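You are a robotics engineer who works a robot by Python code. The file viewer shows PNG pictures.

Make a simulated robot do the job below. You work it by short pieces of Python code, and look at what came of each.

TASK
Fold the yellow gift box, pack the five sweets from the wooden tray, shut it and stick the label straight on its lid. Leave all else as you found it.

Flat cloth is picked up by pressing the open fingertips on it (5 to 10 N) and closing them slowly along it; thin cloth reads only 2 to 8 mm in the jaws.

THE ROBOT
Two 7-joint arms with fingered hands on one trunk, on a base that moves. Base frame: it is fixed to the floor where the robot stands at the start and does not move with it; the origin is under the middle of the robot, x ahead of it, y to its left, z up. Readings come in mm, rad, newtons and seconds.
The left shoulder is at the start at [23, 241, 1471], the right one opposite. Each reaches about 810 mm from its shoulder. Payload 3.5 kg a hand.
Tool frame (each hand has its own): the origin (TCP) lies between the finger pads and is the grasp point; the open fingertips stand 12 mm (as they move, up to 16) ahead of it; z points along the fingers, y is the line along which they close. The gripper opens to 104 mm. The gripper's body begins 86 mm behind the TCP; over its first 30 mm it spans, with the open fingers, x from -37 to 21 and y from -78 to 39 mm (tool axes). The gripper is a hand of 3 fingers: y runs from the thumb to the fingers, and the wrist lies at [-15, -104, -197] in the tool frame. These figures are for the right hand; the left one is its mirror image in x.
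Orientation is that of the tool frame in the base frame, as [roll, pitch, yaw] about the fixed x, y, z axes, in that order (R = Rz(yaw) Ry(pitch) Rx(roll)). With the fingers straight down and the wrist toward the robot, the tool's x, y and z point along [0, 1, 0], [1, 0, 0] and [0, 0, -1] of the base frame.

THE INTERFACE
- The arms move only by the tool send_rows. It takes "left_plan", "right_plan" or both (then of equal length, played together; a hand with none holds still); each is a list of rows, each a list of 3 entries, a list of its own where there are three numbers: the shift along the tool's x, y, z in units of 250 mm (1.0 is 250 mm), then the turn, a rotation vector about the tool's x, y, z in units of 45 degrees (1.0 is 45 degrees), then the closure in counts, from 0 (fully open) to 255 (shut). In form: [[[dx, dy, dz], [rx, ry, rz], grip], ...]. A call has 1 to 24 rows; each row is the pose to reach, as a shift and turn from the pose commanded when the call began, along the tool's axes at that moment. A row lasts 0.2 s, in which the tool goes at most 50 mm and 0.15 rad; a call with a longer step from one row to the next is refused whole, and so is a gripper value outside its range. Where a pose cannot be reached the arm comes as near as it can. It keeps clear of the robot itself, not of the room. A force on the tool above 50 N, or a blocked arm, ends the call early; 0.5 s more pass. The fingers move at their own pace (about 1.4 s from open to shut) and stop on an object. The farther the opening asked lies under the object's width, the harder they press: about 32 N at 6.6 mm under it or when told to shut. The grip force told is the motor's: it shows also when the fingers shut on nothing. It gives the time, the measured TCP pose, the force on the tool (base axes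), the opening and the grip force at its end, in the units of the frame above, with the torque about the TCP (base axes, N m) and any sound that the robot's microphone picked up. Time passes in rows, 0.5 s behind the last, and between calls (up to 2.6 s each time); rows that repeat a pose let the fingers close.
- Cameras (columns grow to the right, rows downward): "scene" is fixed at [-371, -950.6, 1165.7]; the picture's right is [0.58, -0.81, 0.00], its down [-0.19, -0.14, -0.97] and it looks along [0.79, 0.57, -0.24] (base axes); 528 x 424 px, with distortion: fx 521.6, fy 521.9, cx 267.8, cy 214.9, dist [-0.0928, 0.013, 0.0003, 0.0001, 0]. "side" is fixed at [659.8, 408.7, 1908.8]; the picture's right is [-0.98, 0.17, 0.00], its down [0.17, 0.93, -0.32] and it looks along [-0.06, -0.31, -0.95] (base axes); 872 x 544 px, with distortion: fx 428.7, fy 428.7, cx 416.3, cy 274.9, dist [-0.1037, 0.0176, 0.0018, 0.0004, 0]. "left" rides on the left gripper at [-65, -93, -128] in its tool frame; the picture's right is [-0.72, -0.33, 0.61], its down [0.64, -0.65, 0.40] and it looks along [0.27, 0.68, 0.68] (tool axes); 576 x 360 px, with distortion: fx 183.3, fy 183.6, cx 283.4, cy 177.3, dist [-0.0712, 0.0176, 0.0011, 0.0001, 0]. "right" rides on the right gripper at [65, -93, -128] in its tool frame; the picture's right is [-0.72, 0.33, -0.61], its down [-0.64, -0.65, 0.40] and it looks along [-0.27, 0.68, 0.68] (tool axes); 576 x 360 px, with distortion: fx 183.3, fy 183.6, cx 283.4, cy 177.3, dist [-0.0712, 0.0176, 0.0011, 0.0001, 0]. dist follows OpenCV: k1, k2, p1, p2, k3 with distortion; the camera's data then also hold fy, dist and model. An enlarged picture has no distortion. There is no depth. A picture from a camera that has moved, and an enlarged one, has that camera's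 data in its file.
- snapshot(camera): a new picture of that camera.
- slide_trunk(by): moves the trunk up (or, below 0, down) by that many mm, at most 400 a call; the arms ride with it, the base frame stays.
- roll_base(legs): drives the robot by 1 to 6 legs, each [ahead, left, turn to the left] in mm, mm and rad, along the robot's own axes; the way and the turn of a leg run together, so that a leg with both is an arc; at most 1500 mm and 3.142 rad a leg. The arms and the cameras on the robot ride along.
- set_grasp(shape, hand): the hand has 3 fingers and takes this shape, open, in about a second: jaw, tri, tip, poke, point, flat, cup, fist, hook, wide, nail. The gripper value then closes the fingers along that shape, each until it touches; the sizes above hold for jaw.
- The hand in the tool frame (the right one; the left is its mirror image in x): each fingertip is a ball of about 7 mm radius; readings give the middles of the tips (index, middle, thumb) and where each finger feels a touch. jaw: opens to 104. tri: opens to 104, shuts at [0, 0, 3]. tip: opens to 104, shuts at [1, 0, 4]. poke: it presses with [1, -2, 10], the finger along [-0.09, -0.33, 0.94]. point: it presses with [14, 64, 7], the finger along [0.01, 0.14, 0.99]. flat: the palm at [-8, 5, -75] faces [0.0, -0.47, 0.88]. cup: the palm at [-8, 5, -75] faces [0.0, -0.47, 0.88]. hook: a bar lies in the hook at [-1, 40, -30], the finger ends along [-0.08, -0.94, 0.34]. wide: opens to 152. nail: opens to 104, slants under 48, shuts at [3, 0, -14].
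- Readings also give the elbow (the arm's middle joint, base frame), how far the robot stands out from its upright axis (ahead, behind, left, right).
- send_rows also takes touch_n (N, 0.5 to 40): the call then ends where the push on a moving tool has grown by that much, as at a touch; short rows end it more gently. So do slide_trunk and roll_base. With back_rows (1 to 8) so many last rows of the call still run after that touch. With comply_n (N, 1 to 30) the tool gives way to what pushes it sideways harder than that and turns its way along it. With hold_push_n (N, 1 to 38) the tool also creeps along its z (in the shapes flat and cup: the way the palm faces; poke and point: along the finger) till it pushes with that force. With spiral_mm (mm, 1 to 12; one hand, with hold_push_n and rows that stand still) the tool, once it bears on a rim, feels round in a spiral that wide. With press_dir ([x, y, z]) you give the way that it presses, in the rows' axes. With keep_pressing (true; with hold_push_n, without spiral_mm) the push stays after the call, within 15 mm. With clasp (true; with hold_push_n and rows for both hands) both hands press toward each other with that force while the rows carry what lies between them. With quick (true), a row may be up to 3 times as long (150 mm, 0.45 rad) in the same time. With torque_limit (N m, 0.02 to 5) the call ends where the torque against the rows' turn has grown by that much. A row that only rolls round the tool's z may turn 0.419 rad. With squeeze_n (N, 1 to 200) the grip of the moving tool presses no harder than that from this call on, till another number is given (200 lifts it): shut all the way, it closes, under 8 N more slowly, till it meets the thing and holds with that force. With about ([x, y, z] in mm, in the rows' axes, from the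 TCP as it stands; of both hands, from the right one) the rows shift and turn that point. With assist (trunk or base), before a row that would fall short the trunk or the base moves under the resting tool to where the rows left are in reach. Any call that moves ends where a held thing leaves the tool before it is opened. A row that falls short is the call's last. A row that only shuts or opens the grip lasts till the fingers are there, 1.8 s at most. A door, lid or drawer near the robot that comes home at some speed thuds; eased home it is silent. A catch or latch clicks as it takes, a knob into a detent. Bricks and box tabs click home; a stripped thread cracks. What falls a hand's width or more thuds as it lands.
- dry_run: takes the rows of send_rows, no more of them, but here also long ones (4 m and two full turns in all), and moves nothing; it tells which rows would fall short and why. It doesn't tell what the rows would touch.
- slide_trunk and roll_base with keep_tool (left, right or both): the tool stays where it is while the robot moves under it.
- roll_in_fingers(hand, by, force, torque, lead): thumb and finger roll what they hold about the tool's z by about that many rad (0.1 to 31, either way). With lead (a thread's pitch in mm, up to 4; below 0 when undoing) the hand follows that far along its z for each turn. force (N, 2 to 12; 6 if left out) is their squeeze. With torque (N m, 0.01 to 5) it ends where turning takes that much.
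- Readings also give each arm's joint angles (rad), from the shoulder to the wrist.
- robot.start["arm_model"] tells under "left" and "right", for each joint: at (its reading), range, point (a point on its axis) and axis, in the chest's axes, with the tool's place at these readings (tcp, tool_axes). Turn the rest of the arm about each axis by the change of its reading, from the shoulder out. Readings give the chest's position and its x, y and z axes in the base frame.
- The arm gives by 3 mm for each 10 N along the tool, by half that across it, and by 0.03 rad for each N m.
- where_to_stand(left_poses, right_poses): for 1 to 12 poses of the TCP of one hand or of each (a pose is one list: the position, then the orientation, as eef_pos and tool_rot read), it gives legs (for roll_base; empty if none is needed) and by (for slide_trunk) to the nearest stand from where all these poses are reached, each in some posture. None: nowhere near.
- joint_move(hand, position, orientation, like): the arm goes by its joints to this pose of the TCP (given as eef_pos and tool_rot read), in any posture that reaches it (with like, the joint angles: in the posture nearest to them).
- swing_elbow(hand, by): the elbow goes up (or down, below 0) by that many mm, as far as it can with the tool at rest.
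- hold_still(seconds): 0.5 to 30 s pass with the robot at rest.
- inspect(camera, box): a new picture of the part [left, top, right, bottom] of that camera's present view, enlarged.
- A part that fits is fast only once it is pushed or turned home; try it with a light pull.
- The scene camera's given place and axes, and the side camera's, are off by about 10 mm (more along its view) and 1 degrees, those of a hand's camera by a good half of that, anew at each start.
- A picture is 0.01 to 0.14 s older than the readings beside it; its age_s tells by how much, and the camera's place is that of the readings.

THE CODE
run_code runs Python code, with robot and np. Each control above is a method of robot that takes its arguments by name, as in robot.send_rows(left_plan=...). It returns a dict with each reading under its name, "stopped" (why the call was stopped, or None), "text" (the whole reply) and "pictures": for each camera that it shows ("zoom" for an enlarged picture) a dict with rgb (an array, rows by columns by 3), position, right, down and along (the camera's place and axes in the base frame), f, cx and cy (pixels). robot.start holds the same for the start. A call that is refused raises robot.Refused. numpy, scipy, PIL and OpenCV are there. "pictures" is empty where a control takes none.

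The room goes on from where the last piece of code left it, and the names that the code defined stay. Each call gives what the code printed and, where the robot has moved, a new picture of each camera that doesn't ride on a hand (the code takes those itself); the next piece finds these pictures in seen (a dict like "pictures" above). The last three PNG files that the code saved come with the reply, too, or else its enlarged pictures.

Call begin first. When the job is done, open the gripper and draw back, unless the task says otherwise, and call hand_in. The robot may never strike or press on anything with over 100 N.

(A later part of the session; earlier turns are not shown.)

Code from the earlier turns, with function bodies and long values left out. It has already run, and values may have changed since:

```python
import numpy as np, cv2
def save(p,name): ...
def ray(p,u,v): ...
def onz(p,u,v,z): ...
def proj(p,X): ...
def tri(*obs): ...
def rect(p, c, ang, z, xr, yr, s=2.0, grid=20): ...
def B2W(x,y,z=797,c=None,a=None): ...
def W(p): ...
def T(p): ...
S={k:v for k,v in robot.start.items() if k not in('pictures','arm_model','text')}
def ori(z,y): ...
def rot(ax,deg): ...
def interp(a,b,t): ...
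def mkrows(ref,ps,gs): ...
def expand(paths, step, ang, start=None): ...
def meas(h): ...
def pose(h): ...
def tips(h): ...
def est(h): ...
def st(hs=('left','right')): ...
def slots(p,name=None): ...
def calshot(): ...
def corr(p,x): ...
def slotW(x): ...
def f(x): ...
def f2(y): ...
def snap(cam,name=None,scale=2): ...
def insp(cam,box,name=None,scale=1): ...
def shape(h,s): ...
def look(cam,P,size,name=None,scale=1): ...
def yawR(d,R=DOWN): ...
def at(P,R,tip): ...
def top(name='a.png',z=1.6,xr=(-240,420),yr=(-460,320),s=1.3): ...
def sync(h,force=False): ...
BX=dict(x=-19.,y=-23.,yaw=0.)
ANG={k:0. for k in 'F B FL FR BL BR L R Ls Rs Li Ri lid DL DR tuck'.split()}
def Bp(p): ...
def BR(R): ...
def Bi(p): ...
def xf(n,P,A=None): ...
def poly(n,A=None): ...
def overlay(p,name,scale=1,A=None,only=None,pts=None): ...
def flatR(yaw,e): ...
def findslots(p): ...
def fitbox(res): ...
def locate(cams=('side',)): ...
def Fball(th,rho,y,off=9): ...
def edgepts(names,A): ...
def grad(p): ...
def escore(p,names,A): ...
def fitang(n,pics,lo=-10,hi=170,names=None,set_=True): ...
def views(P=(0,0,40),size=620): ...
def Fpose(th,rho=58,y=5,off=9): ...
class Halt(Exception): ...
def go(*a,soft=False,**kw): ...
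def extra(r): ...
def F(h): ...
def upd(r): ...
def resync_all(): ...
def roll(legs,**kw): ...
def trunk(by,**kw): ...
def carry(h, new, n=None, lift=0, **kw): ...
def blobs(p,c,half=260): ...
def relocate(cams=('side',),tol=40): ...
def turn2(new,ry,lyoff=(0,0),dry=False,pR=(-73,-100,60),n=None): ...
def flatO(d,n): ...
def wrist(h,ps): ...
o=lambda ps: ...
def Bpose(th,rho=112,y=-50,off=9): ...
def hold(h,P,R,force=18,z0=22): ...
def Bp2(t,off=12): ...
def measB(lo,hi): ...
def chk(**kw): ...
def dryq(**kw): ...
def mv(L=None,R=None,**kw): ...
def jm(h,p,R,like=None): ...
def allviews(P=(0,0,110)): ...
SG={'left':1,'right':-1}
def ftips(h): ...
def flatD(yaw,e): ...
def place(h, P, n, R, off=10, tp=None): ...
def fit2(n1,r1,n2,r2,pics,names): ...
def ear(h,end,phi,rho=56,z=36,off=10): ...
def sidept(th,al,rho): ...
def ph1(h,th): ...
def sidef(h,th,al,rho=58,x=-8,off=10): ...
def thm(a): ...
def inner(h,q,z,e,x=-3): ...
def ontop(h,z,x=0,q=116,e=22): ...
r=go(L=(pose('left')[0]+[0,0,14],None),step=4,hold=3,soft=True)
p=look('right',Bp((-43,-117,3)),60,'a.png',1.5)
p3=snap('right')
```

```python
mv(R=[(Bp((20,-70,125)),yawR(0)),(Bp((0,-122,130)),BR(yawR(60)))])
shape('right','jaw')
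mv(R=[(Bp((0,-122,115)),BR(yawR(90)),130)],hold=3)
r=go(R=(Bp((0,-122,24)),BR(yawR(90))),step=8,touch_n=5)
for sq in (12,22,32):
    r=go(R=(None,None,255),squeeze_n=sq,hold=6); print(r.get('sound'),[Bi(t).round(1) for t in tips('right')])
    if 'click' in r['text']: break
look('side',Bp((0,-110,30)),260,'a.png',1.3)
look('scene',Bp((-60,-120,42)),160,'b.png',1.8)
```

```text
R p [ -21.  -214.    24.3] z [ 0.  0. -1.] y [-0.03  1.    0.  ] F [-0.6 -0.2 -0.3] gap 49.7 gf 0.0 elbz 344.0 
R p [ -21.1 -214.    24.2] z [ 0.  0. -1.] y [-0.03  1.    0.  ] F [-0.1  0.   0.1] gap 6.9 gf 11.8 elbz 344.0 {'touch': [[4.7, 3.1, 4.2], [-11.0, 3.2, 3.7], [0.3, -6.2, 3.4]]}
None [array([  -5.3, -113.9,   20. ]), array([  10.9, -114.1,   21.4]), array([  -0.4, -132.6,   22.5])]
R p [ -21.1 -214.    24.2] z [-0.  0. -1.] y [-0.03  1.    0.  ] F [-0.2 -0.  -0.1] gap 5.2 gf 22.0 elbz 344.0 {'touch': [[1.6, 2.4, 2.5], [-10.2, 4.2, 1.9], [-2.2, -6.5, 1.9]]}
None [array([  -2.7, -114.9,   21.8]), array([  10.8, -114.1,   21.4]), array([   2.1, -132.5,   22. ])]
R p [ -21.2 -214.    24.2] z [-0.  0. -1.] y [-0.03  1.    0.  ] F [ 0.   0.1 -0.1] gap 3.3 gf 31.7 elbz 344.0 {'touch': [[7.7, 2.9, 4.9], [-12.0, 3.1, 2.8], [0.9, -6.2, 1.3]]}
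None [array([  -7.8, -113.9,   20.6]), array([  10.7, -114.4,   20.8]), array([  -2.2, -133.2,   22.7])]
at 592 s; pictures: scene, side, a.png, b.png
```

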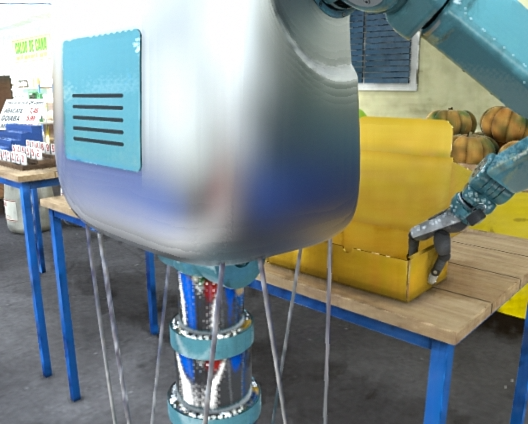

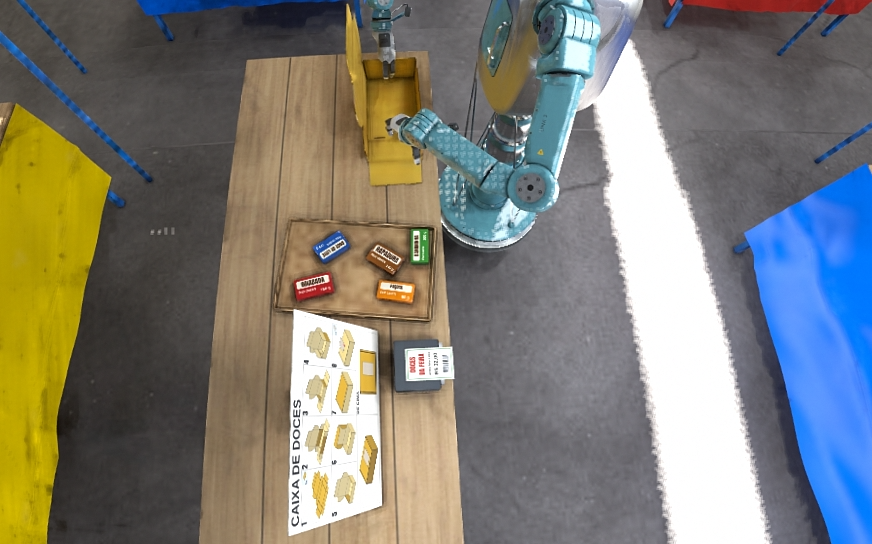

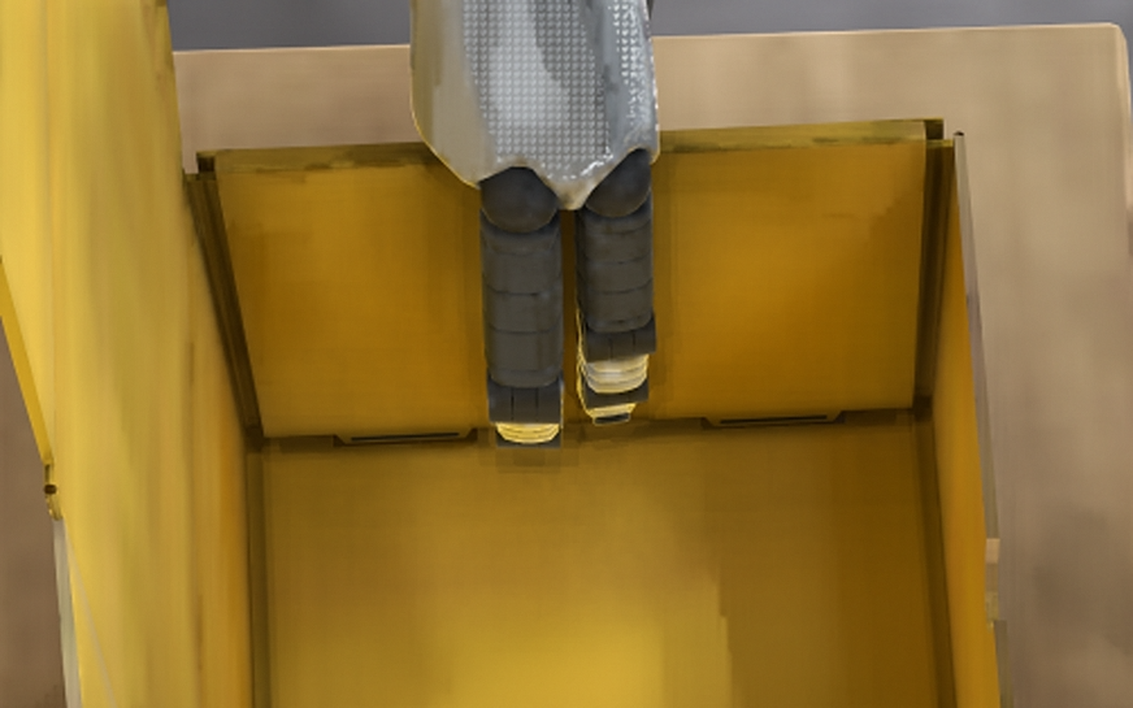

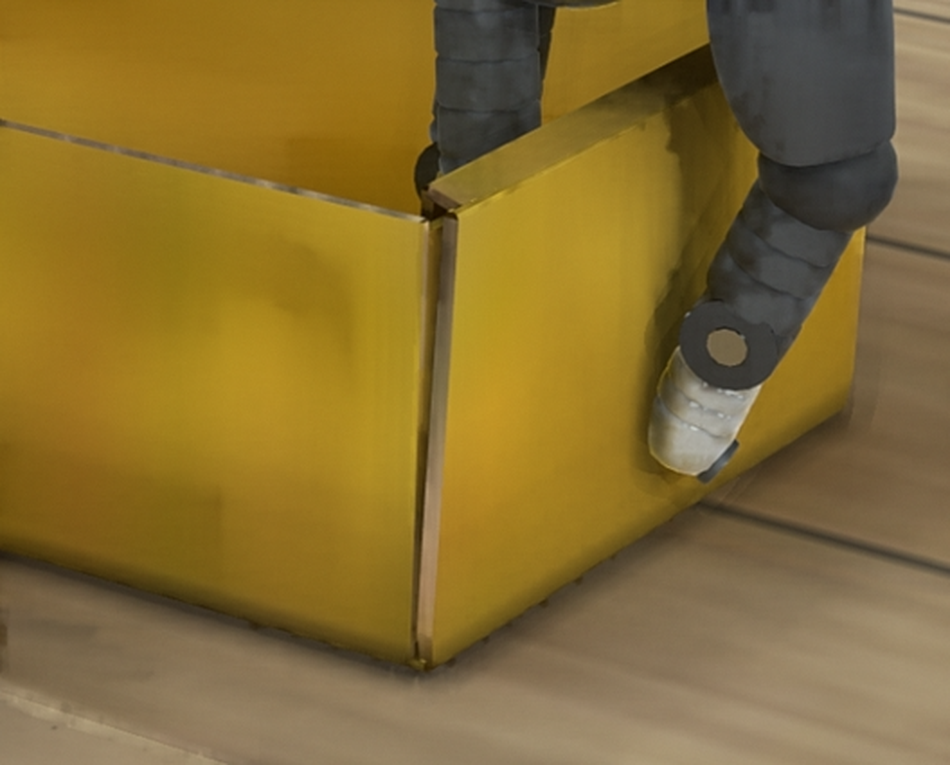

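```python
r=go(R=(None,None,255),squeeze_n=3,hold=6,soft=True); print(r.get('sound'))
look('side',Bp((0,-110,10)),200,'a.png',1.2)
r=go(R=(None,None,150),hold=4,soft=True); print(r.get('sound'))
look('side',Bp((0,-110,10)),200,'c.png',1.2)
look('scene',Bp((-60,-120,42)),160,'b.png',1.8)
```

```text
R p [ -21.  -214.1   24.6] z [ 0.  0. -1.] y [-0.03  1.    0.  ] F [-0.  -0.1  0.3] gap 3.4 gf 3.4 elbz 344.0 {'touch': [[5.5, 3.1, 4.0], [-11.4, 1.2, 3.5], [0.0, -7.1, 3.4]]}
None
R p [ -21.1 -214.    24.4] z [ 0.  0. -1.] y [-0.03  1.    0.  ] F [0.  0.1 0.1] gap 39.5 gf 0.0 elbz 344.0 
None
at 602 s; pictures: scene, side, a.png, c.png, b.png
```

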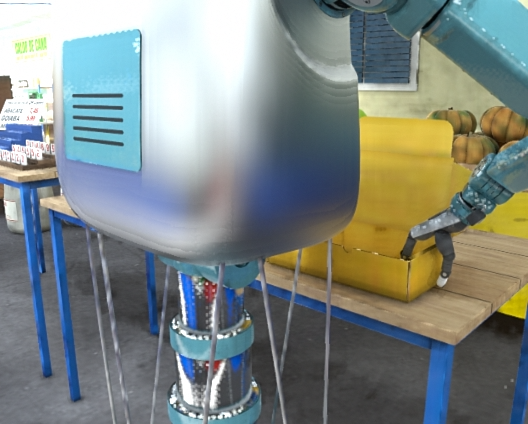

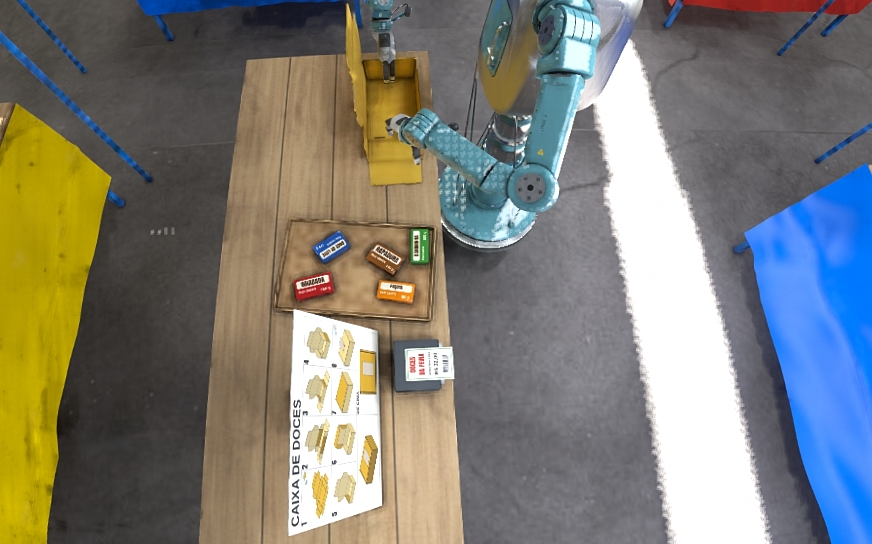

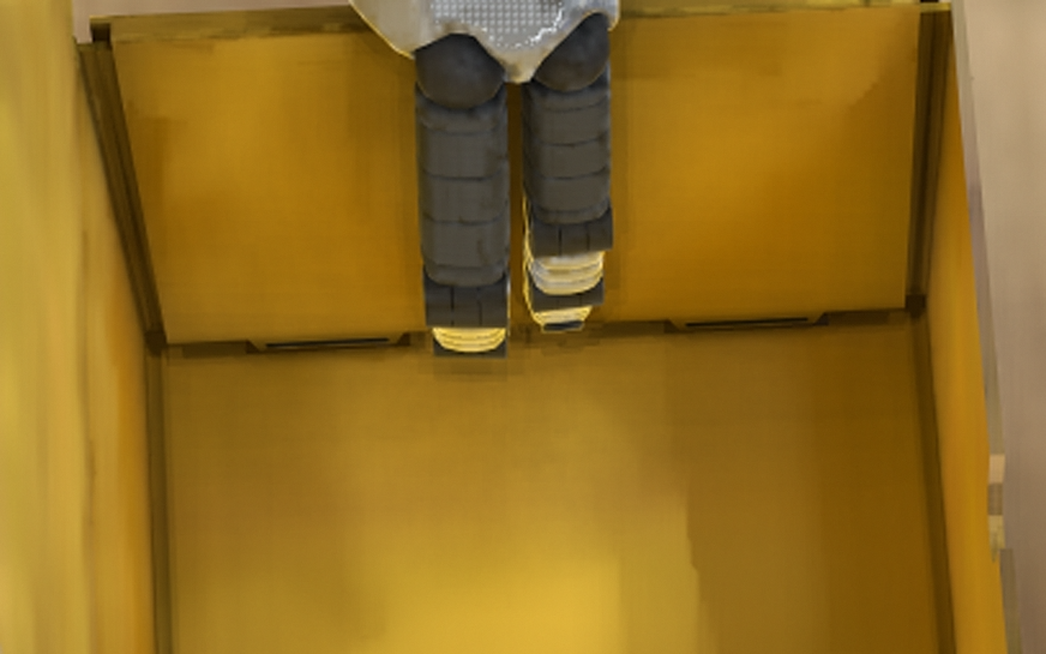

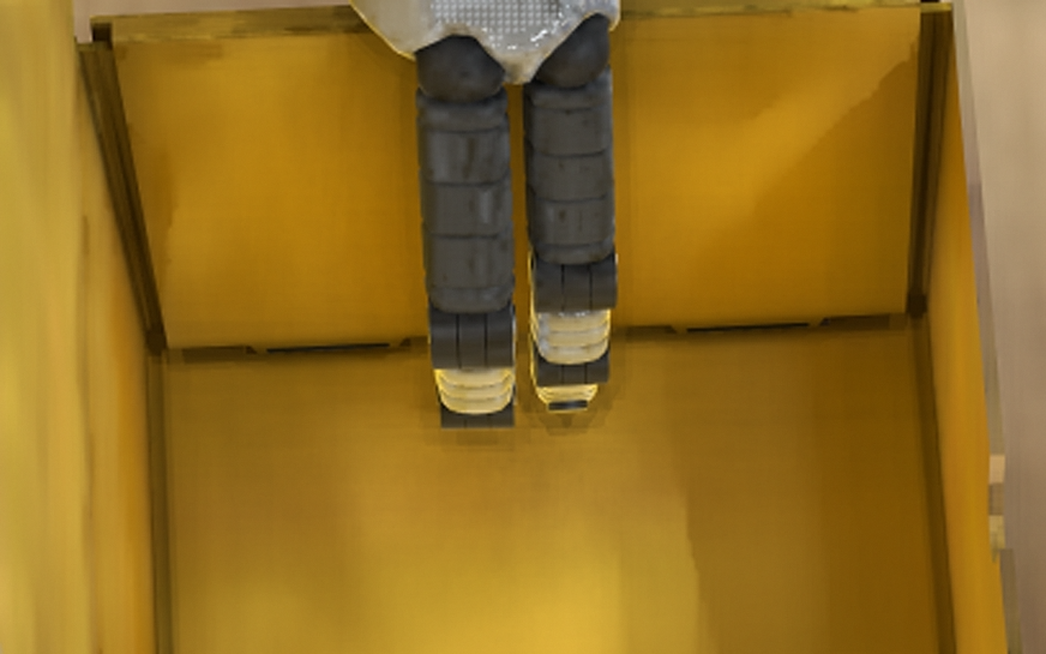

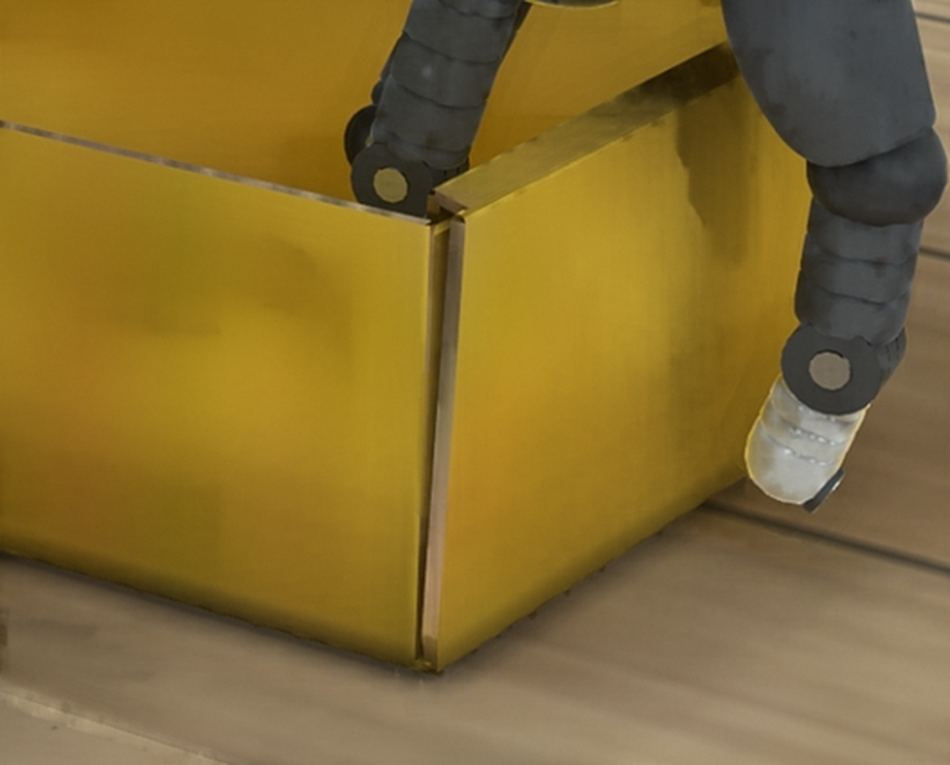

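```python
mv(R=(Bp((0,-122,112)),BR(yawR(90))))
relocate()
go(R=(Bp((0,-122,104)),BR(yawR(90)),255),squeeze_n=200,hold=6,quiet=True)
r=go(R=(Bp((0,-122,80)),BR(yawR(90))),step=3,touch_n=3); print([Bi(t).round(1) for t in tips('right')])
for i in range(10):
    r=go(R=(pose('right')[0]+[0,0,-2],None),hold=2,quiet=True); print('F',F('right'),Bi(meas('right')[0]),S['right_finger_gap'],S.get('right_touch'),r.get('sound'))
    if F('right')[2]>27 or 'click' in r['text']: break
look('side',Bp((0,-110,30)),220,'a.png',1.2)
look('scene',Bp((-60,-120,62)),160,'b.png',1.8)
```

```text
box {'x': -24.0, 'y': -94.0, 'yaw': np.float64(1.3)} 1 res 0.0
R p [ -20.1 -216.    92.3] z [ 0.  0. -1.] y [-0.03  1.    0.  ] F [-0.4 -0.6 -0.4] gap 0.0 gf 32.1 elbz 374.0 
STOPPED stopped in row 6 (right hand): the force on the tool changed by as much as was asked; the commanded pose now lies on the row's line, as far along as the tool got
[array([  -6.5, -119.3,   88.1]), array([   8.6, -120.3,   89.7]), array([   1.1, -121. ,   91.4])]
  >> heard: click, click
F [ 0.6 -0.4  3.9] [   2.1 -122.7   93.2] 0.0 None None
at 615 s; pictures: scene, side, a.png, b.png
```

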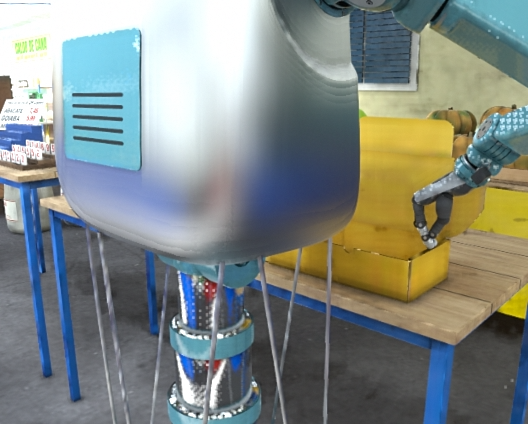

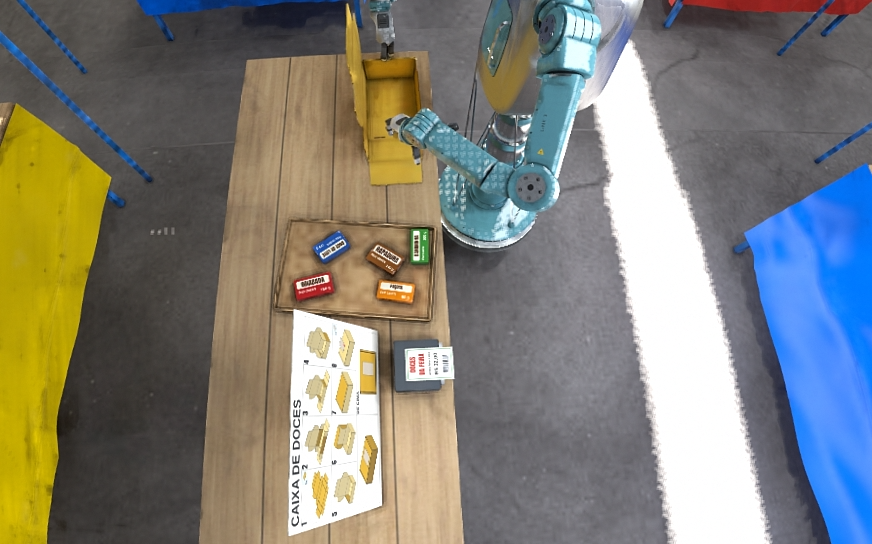

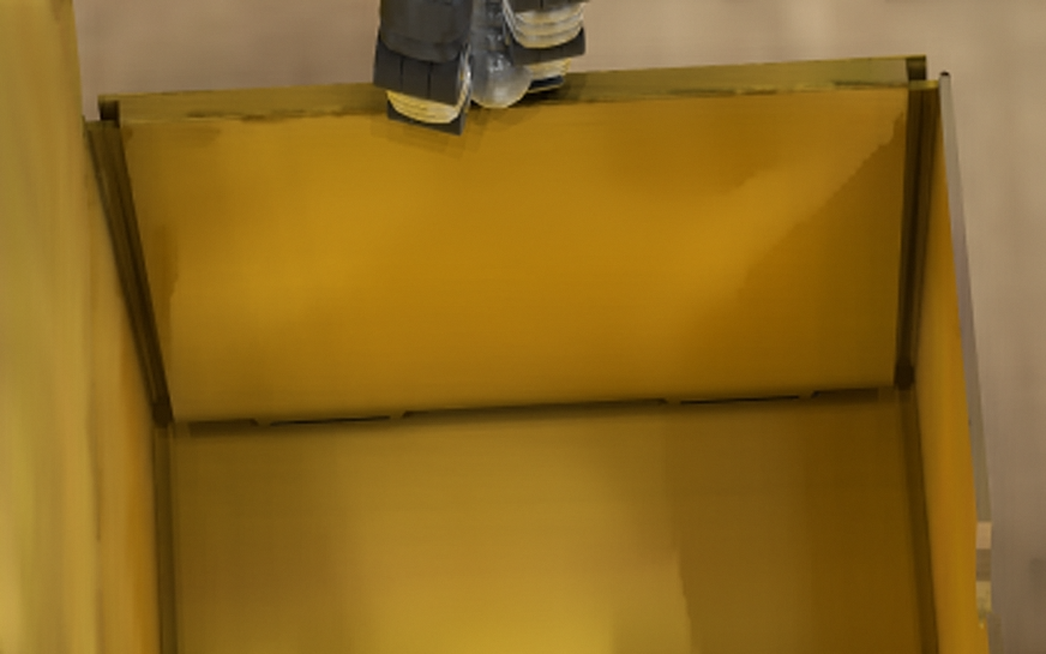

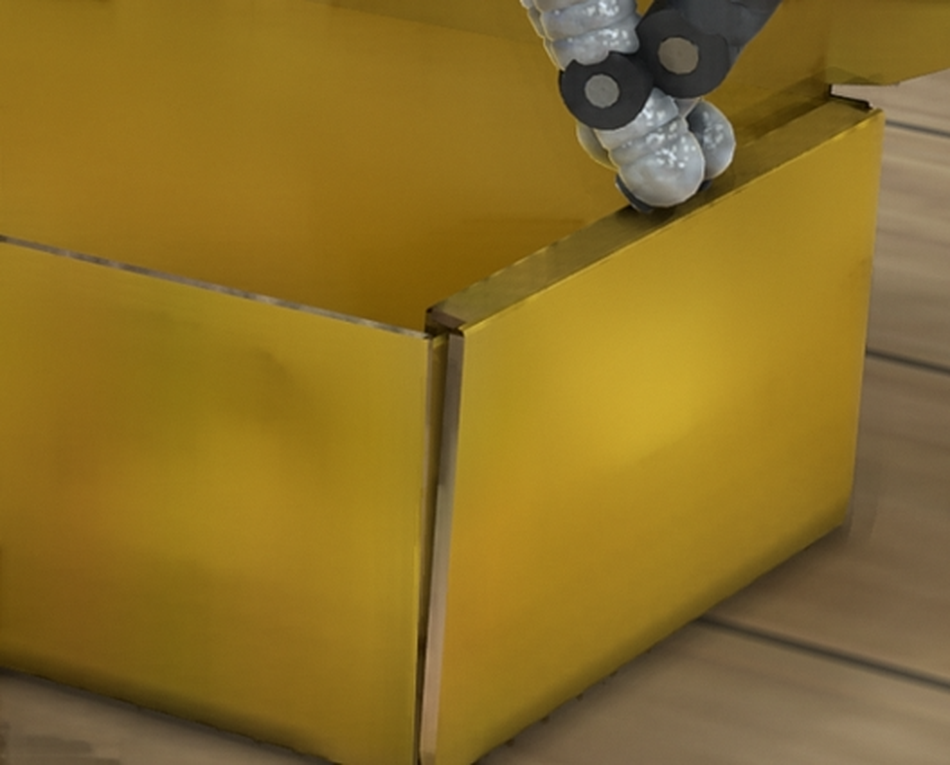

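```python
for i in range(5):
    r=go(R=(pose('right')[0]+[0,0,-1.5],None),hold=2,quiet=True); print('F',F('right'),Bi(meas('right')[0]))
    if F('right')[2]>14: break
go(R=(Bp((0,-122,125)),None),step=8,soft=True)
go(R=(None,None,0),quiet=True,hold=3,soft=True)
look('side',Bp((0,-110,30)),220,'a.png',1.2)
look('scene',Bp((-60,-120,62)),160,'b.png',1.8)
relocate(); V=allviews()
fitang('B',V,lo=75,hi=95,names=['lid','DL','DR','tuck']); overlay(V[0],'c.png',1.2)
```

```text
>> heard: click, click
F [ 0.5 -0.6  2.4] [   0.  -121.2   90.8]
F [-0.1  0.5  4.8] [  -0.4 -121.3   90.5]
F [-1.6  0.2  8.3] [  -0.4 -121.    90.3]
F [-2.4  0.2 11.1] [   1.  -122.2   89.9]
F [-2.7 -0.2 13.4] [   1.  -121.8   89.8]
R p [ -22.  -216.2  125.9] z [ 0. -0. -1.] y [-0.03  1.   -0.  ] F [-0.1 -0.6 -0.6] gap 0.0 gf 32.4 elbz 386.0 
box {'x': -23.0, 'y': -95.1, 'yaw': np.float64(1.7)} 1 res 0.0
B = 86.0 score 8.49 next (np.float64(94.0), np.float64(5.24)) per pic [86. 87. 87. 87.]
at 634 s; pictures: scene, side, a.png, b.png, c.png
```

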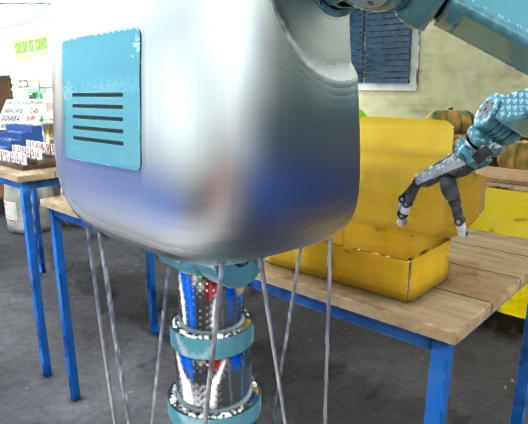

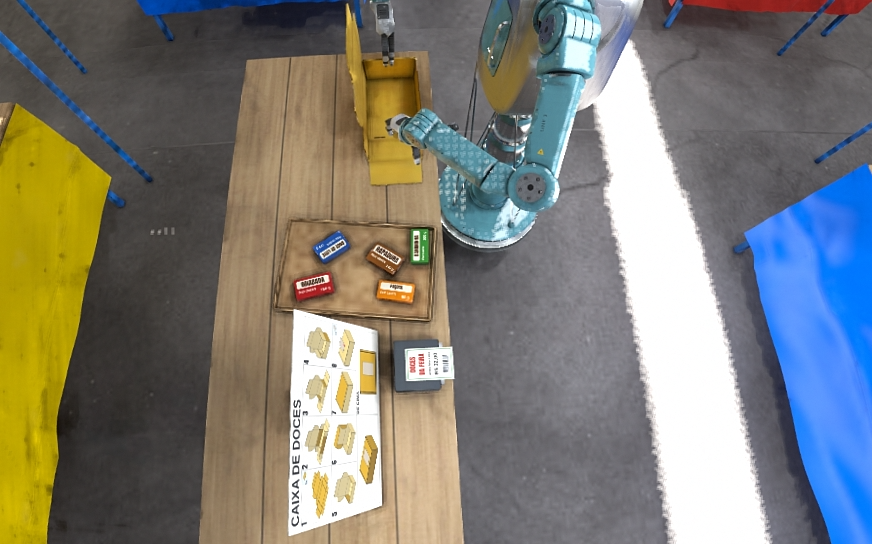

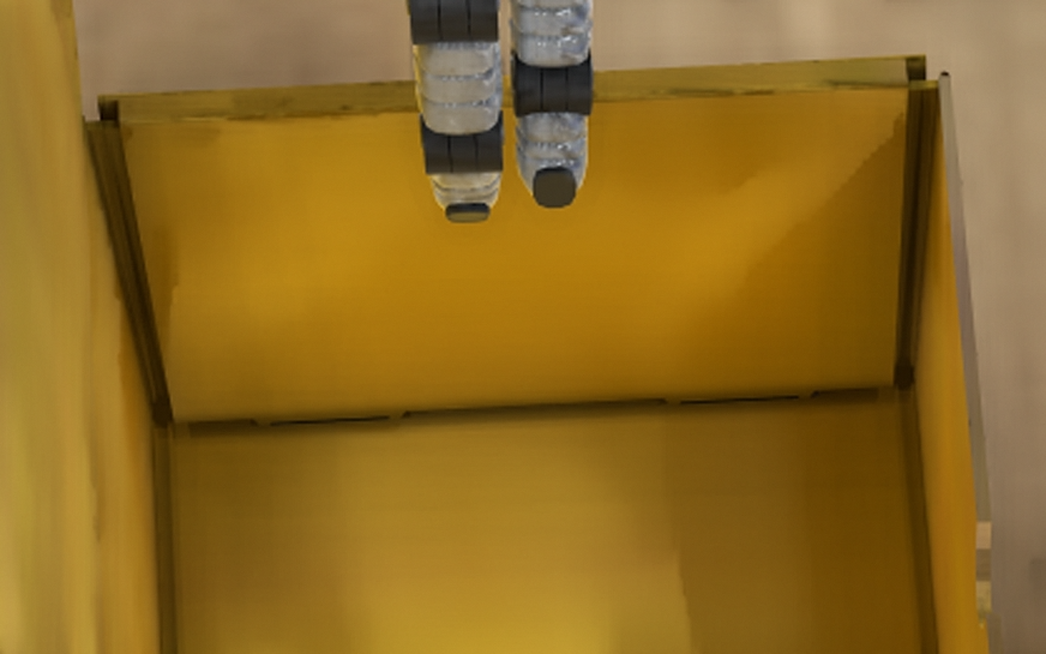

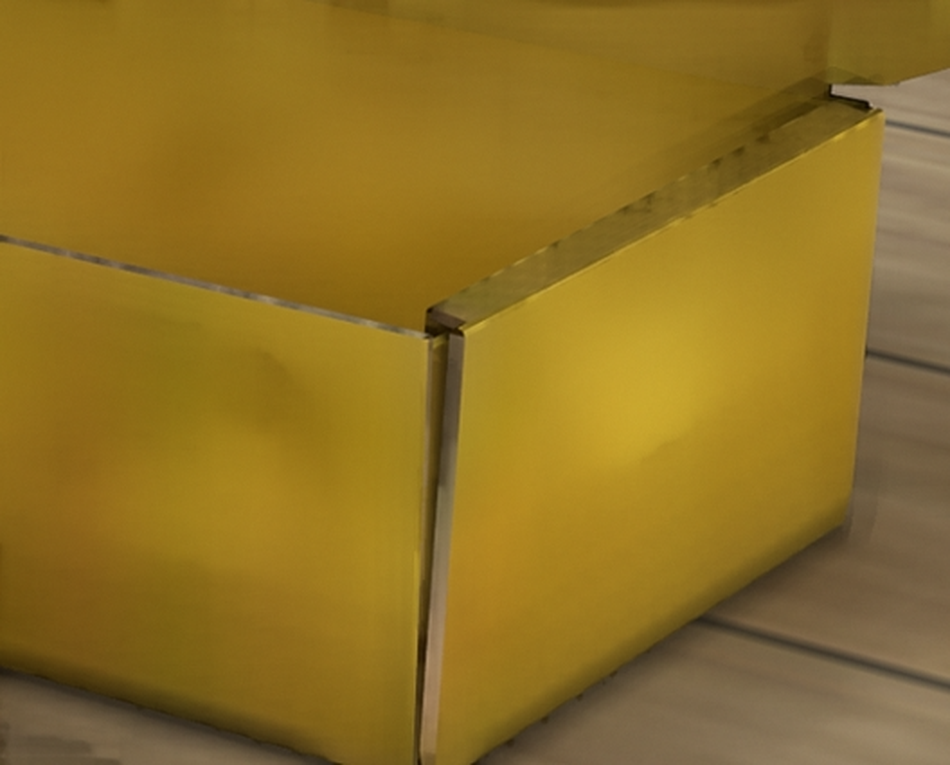

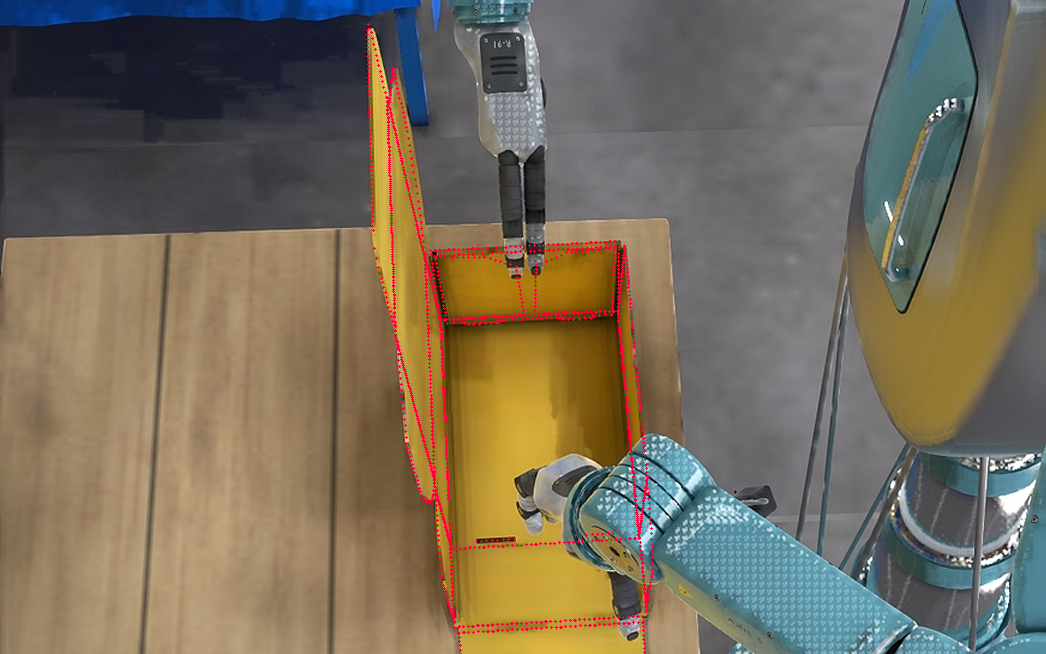

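```python
ANG.update(B=86,F=88)
mv(L=(Bp((-90,290,130)),yawR(-50)))
shape('left','flat')
RHR=BR(yawR(85))@rot('x',0.8)
mv(R=[(Bp((-5,-42,125)),RHR),(Bp((-5,-42,60)),RHR)])
hold('right',Bp((-5,-42,0)),RHR,z0=25,force=16)
locate(('side','left'))
s0=ear('left','F',-12)
mv(L=[(s0[0]+[-20,40,70],s0[1]),s0])
go(L=[ear('left','F',t) for t in list(range(0,121,5))+[122]],hold=3)
go(L=[ear('left','F',t) for t in range(110,59,-10)],hold=2)
p=snap('left'); q=look('side',Bp((0,80,40)),500); p2=snap('right')
fit2('F',(80,95),'FL',(78,102),[p,q,p2],['FL'])
s1=ear('left','B',-8)
pa=[(pose('left')[0]+[0,70,20],None),(s1[0]+[-5,55,10],s1[1]),s1]
print(dryq(L=pa+[ear('left','B',t) for t in range(0,126,5)]),wrist('left',s1))
overlay(q,'a.png',1.2); overlay(p2,'b.png',2)
```

```text
R p [ -25.7 -137.1   15.7] z [-0.   -0.01 -1.  ] y [ 0.06  1.   -0.01] F [-0.2 -1.   0.2] gap 101.8 gf 0.0 elbz 328.0 {'touch': [None, [-10.3, 62.2, 12.0], None]}
STOPPED stopped in row 4 (right hand): the force on the tool changed by as much as was asked; the commanded pose now lies on the row's line, as far along as the tool got
R p [ -26.9 -135.4   13.2] z [ 0.01  0.02 -1.  ] y [0.06 1.   0.02] F [-1.3 -3.  14.4] gap 101.2 gf 0.1 elbz 322.0 {'touch': [None, [-8.8, 60.2, 10.4], None]}
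box {'x': -23.3, 'y': -95.1, 'yaw': np.float64(1.7)} 1 res 0.0
L p [-43.4 105.8  26.9] z [ 0.02  0.11 -0.99] y [-0.15 -0.98 -0.11] F [ 0.6  1.3 -0.6] gap 0.0 gf 0.0 elbz 314.0 {'touch': [[-16.8, 103.4, -23.1], None, None]}
L p [-108.7  161.9   25.5] z [-0.03  0.1  -0.99] y [ 0.28 -0.95 -0.11] F [ 0.  -0.  -0.1] gap 0.0 gf 0.1 elbz 341.0 
F FL [(6.33, 88.0, 84.0), (6.31, 89.0, 82.5), (6.29, 87.0, 82.5)]
None [ 90.1 246.7 247.5]
at 656 s; pictures: scene, side, a.png, b.png
```

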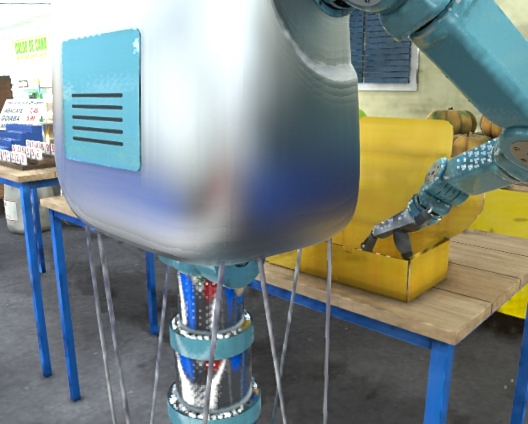

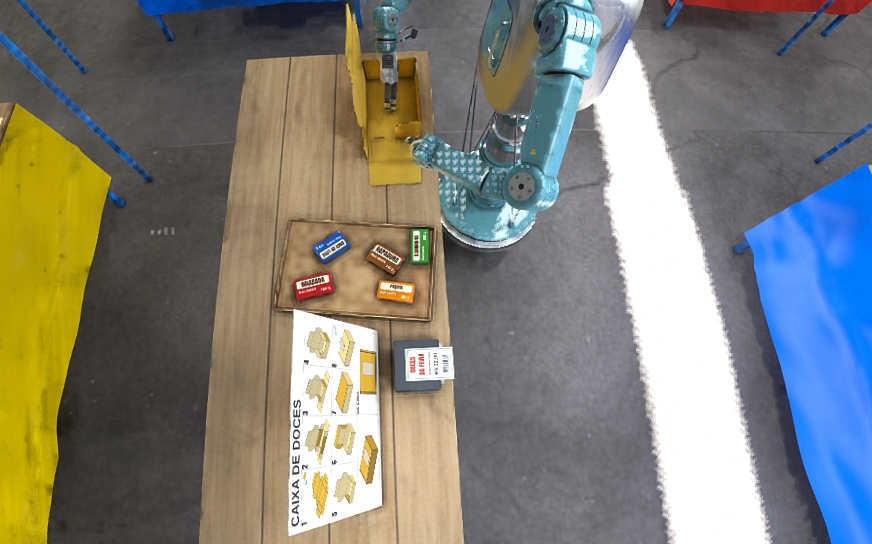

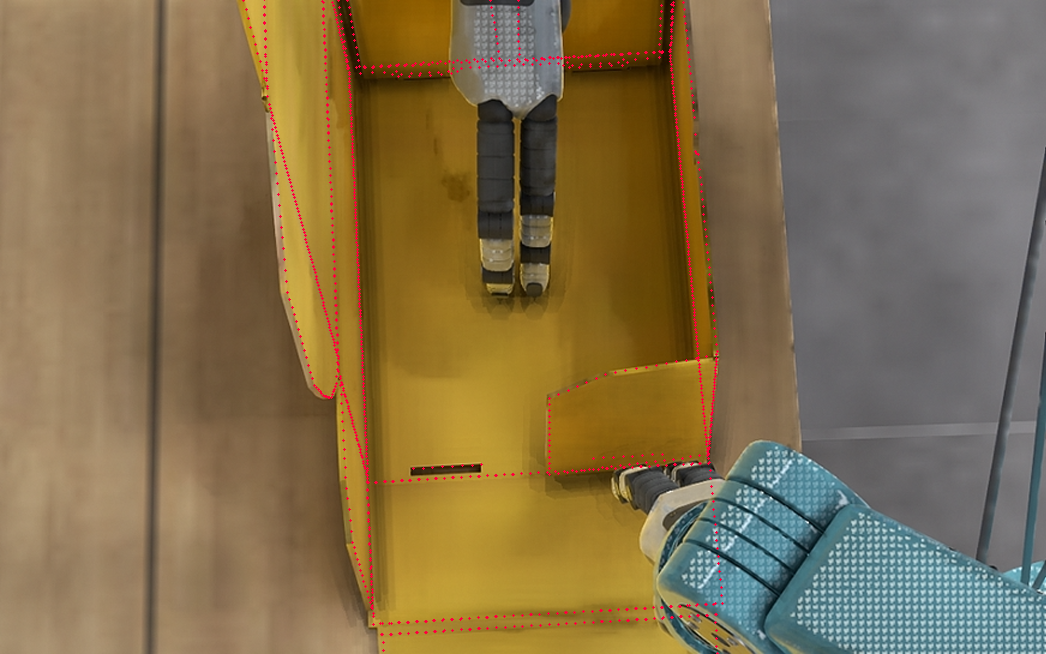

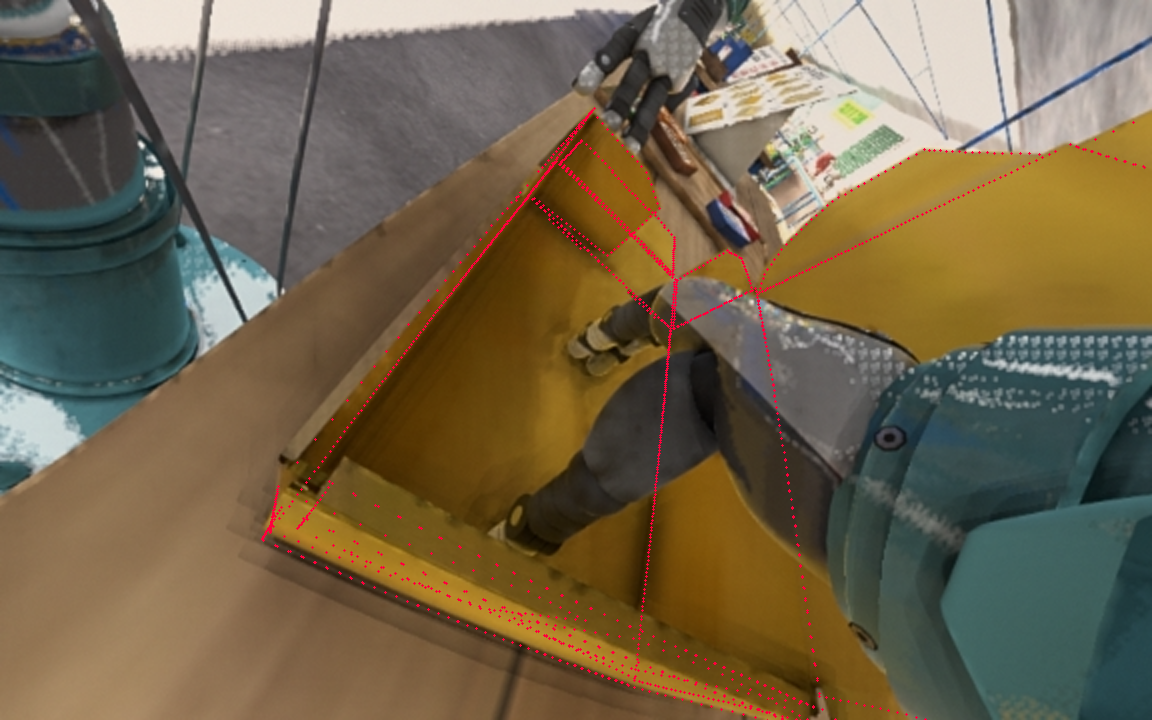

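```python
go(L=[ear('left','F',t) for t in (70,80,90,100,110,118,124,130)],hold=3,quiet=True)
go(L=[ear('left','F',t) for t in range(120,59,-10)],quiet=True)
pa=[(pose('left')[0]+[0,70,20],None),(s1[0]+[-5,55,10],s1[1]),s1]
mv(L=pa,step=25)
go(L=[ear('left','B',t) for t in list(range(0,121,5))+[125]],hold=3)
go(L=[ear('left','B',t) for t in range(110,59,-10)],hold=2)
mv(L=[(pose('left')[0]+[-20,50,40],None),(Bp((-110,330,120)),yawR(-50))])
p=snap('left'); q=look('side',Bp((0,80,40)),500); p2=snap('right')
fit2('F',(80,95),'FL',(78,102),[p,q],['FL']); fit2('B',(80,95),'BL',(78,102),[p,q],['BL'])
overlay(q,'a.png',1.2); overlay(p,'b.png',2)
```

```text
L p [-33.7 104.2  35.6] z [-0.05  0.19 -0.98] y [ 0.28 -0.94 -0.2 ] F [-0.2  1.4 -0.5] gap 95.9 gf 0.2 elbz 313.0 {'touch': [None, [14.7, 114.8, -18.8], None]}
L p [  5.7 166.   34.8] z [-0.03  0.19 -0.98] y [ 0.14 -0.97 -0.19] F [-0.2  0.3  0.2] gap 95.9 gf 0.1 elbz 327.0 
F FL [(7.34, 89.0, 93.0), (7.24, 89.0, 91.5), (7.2, 89.0, 90.0)]
B BL [(5.16, 85.0, 82.5), (5.0, 84.0, 82.5), (4.83, 85.0, 81.0)]
at 673 s; pictures: scene, side, a.png, b.png
```

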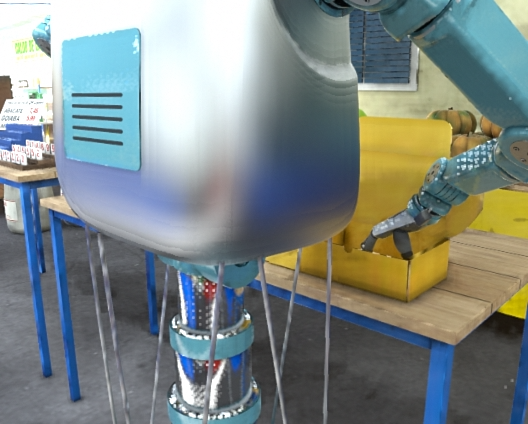

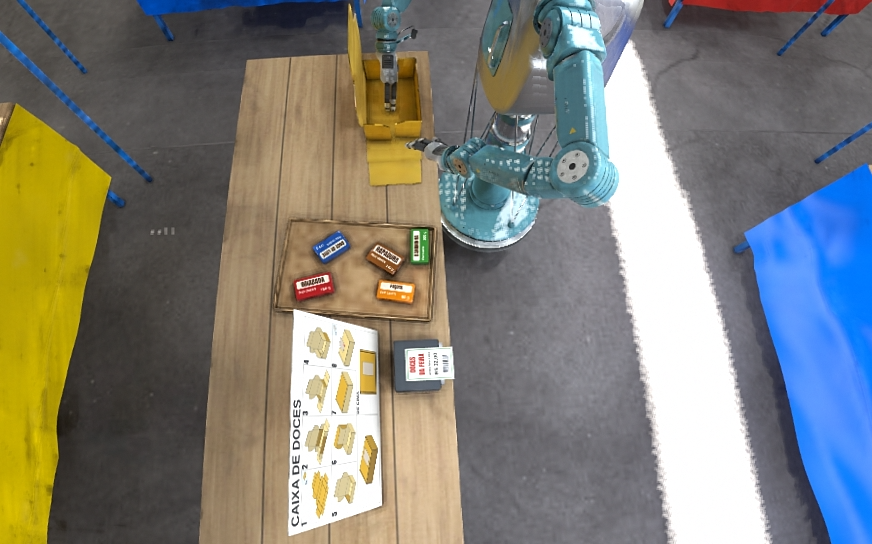

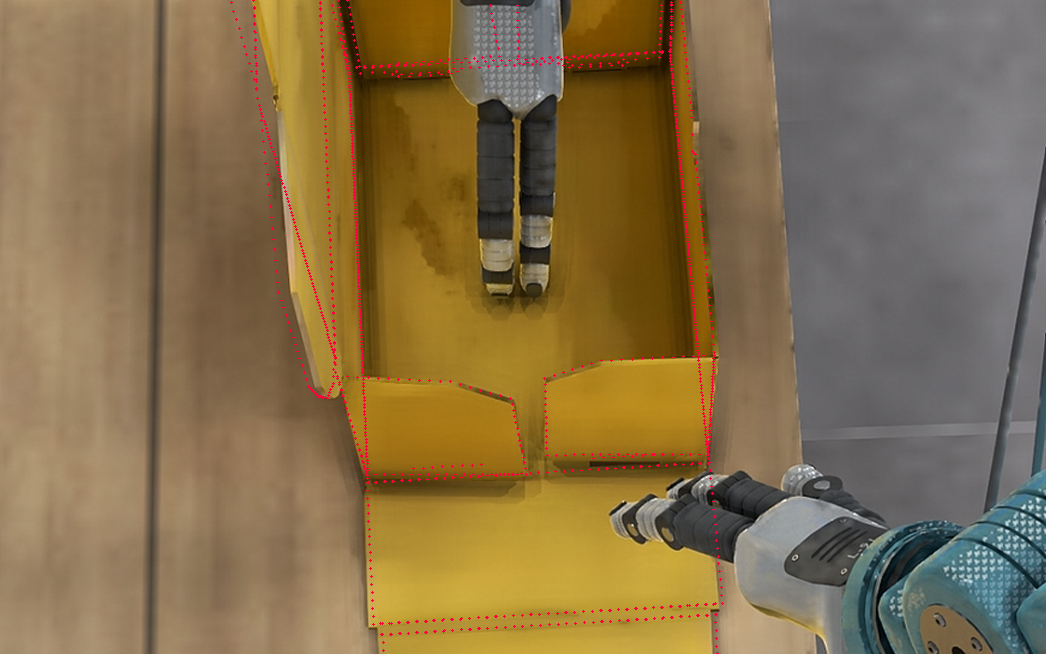

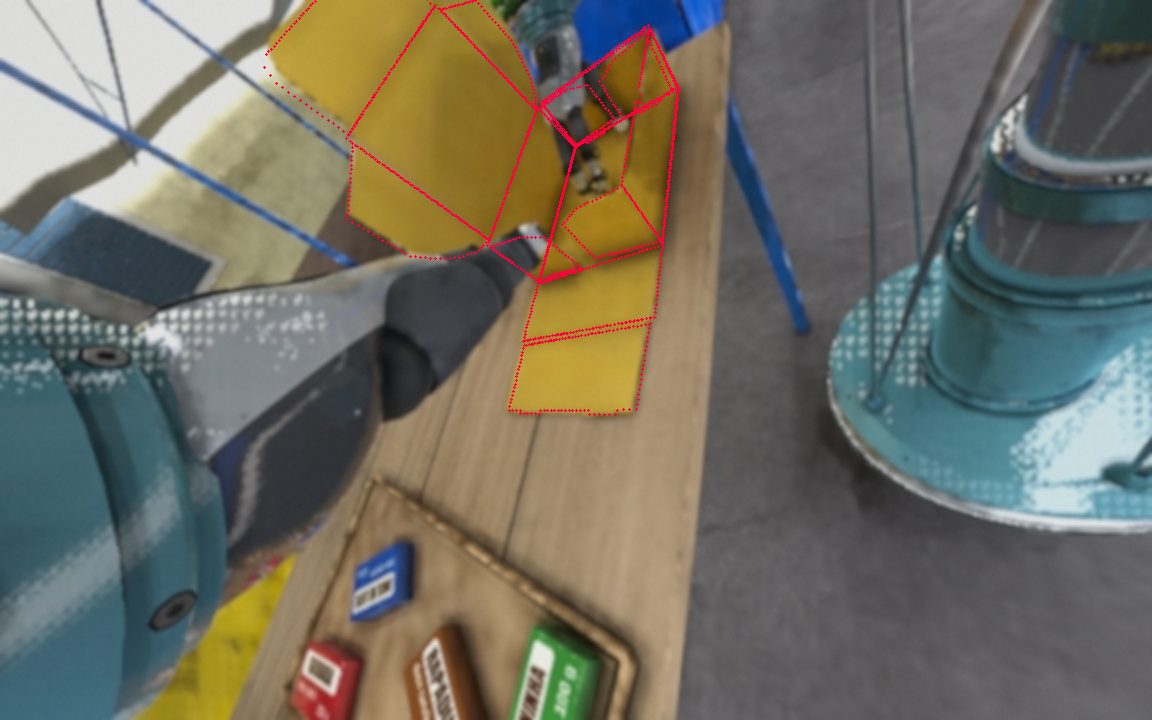

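```python
s2=ear('left','B',68)
mv(L=[(s2[0]+[0,40,25],s2[1]),s2])
go(L=[ear('left','B',t) for t in (75,85,95,105,115,122,128,134)],hold=3,quiet=True)
go(L=[ear('left','B',t) for t in range(120,59,-10)],quiet=True)
mv(L=[(pose('left')[0]+[-20,50,40],None),(Bp((-90,330,130)),yawR(-50))])
shape('left','poke')
p=snap('left'); q=look('side',Bp((0,80,40)),500)
fit2('B',(80,95),'BL',(78,102),[p,q],['BL']); ANG['B']=87
from scipy.optimize import minimize
def fitpose(pics,names,rng=(12,12,4)):
    b0=dict(BX)
    def sc(v):
        BX.update(x=b0['x']+v[0],y=b0['y']+v[1],yaw=b0['yaw']+v[2]); return -sum(escore(p,names,ANG) for p in pics)
    c=sorted((sc((a,b,w)),a,b,w) for a in np.arange(-rng[0],rng[0]+.1,3) for b in np.arange(-rng[1],rng[1]+.1,3) for w in np.arange(-rng[2],rng[2]+.1,1))[:6]
    rs=[minimize(sc,k[1:],method='Nelder-Mead',options=dict(initial_simplex=np.array(k[1:])+np.vstack([np.zeros(3),np.diag([1.5,1.5,.5])]),xatol=.1,fatol=.005)) for k in c]
    r=min(rs,key=lambda r:r.fun); sc(r.x); print('box',{k:round(float(v),1) for k,v in BX.items()},round(-r.fun,2))
fitpose([q],['L','Li','F','FL','BL'],(3,3,1))
TPL=np.array([-1.5,1,3.5]); Rl=yawR(-65)
mv(L=[(at(Bp((-55,88,125)),Rl,TPL),Rl),(at(Bp((-55,88,60)),Rl,TPL),Rl),(at(Bp((-70,88,60)),Rl,TPL),Rl)])
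go(R=(pose('right')[0]+[0,0,4],None),hold=2,soft=True)
piv=Bp((-5,-42,0)); pl,Rl_=pose('left'); pr,Rr_=pose('right')
Lp=[];Rp=[]
for a in np.linspace(2,19,8):
    Z=rot('z',a); Lp.append((piv+Z@(pl-piv),Rl_)); Rp.append((piv+Z@(pr-piv),rot('z',min(a,17))@Rr_))
mv(L=Lp,R=Rp,quiet=False)
Z=rot('z',17); c=piv+Z@(Bp((0,0,0))-piv); BX.update(x=c[0],y=c[1],yaw=BX['yaw']+17)
mv(L=[(pose('left')[0]+[10,5,0],None),(pose('left')[0]+[10,5,70],None),((-150,330,150),yawR(-30))])
q=look('side',Bp((0,60,40)),700); fitpose([q],['L','Li','F','FL','BL']); overlay(q,'a.png',1.2)
```

```text
B BL [(8.01, 83.0, 90.0), (7.81, 83.0, 91.5), (7.79, 82.0, 90.0)]
box {'x': -23.9, 'y': -94.2, 'yaw': 1.1} 2.52
R p [ -26.3 -136.5   14.8] z [ 0.01  0.   -1.  ] y [0.06 1.   0.  ] F [0.3 0.5 7.6] gap 101.7 gf 0.0 elbz 326.0 {'touch': [None, [-8.4, 62.9, 12.5], None]}
L p [-132.1  -34.6   63.4] z [ 0.  0. -1.] y [ 0.43 -0.9  -0.  ] F [ 3.7  2.5 -0.2] gap 0.0 gf 0.0 elbz 265.0 {'touch': [[-6.3, 0.6, 3.0], None, None]}
R p [ -26.7 -135.8   15.1] z [ 0.  0. -1.] y [-0.24  0.97  0.  ] F [-2.8 -2.5  7.8] gap 101.7 gf 0.0 elbz 326.0 {'touch': [None, [-9.7, 63.1, 11.0], None]}
box {'x': -28.1, 'y': -95.9, 'yaw': 12.0} 1.73
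at 691 s; pictures: scene, side, a.png
```

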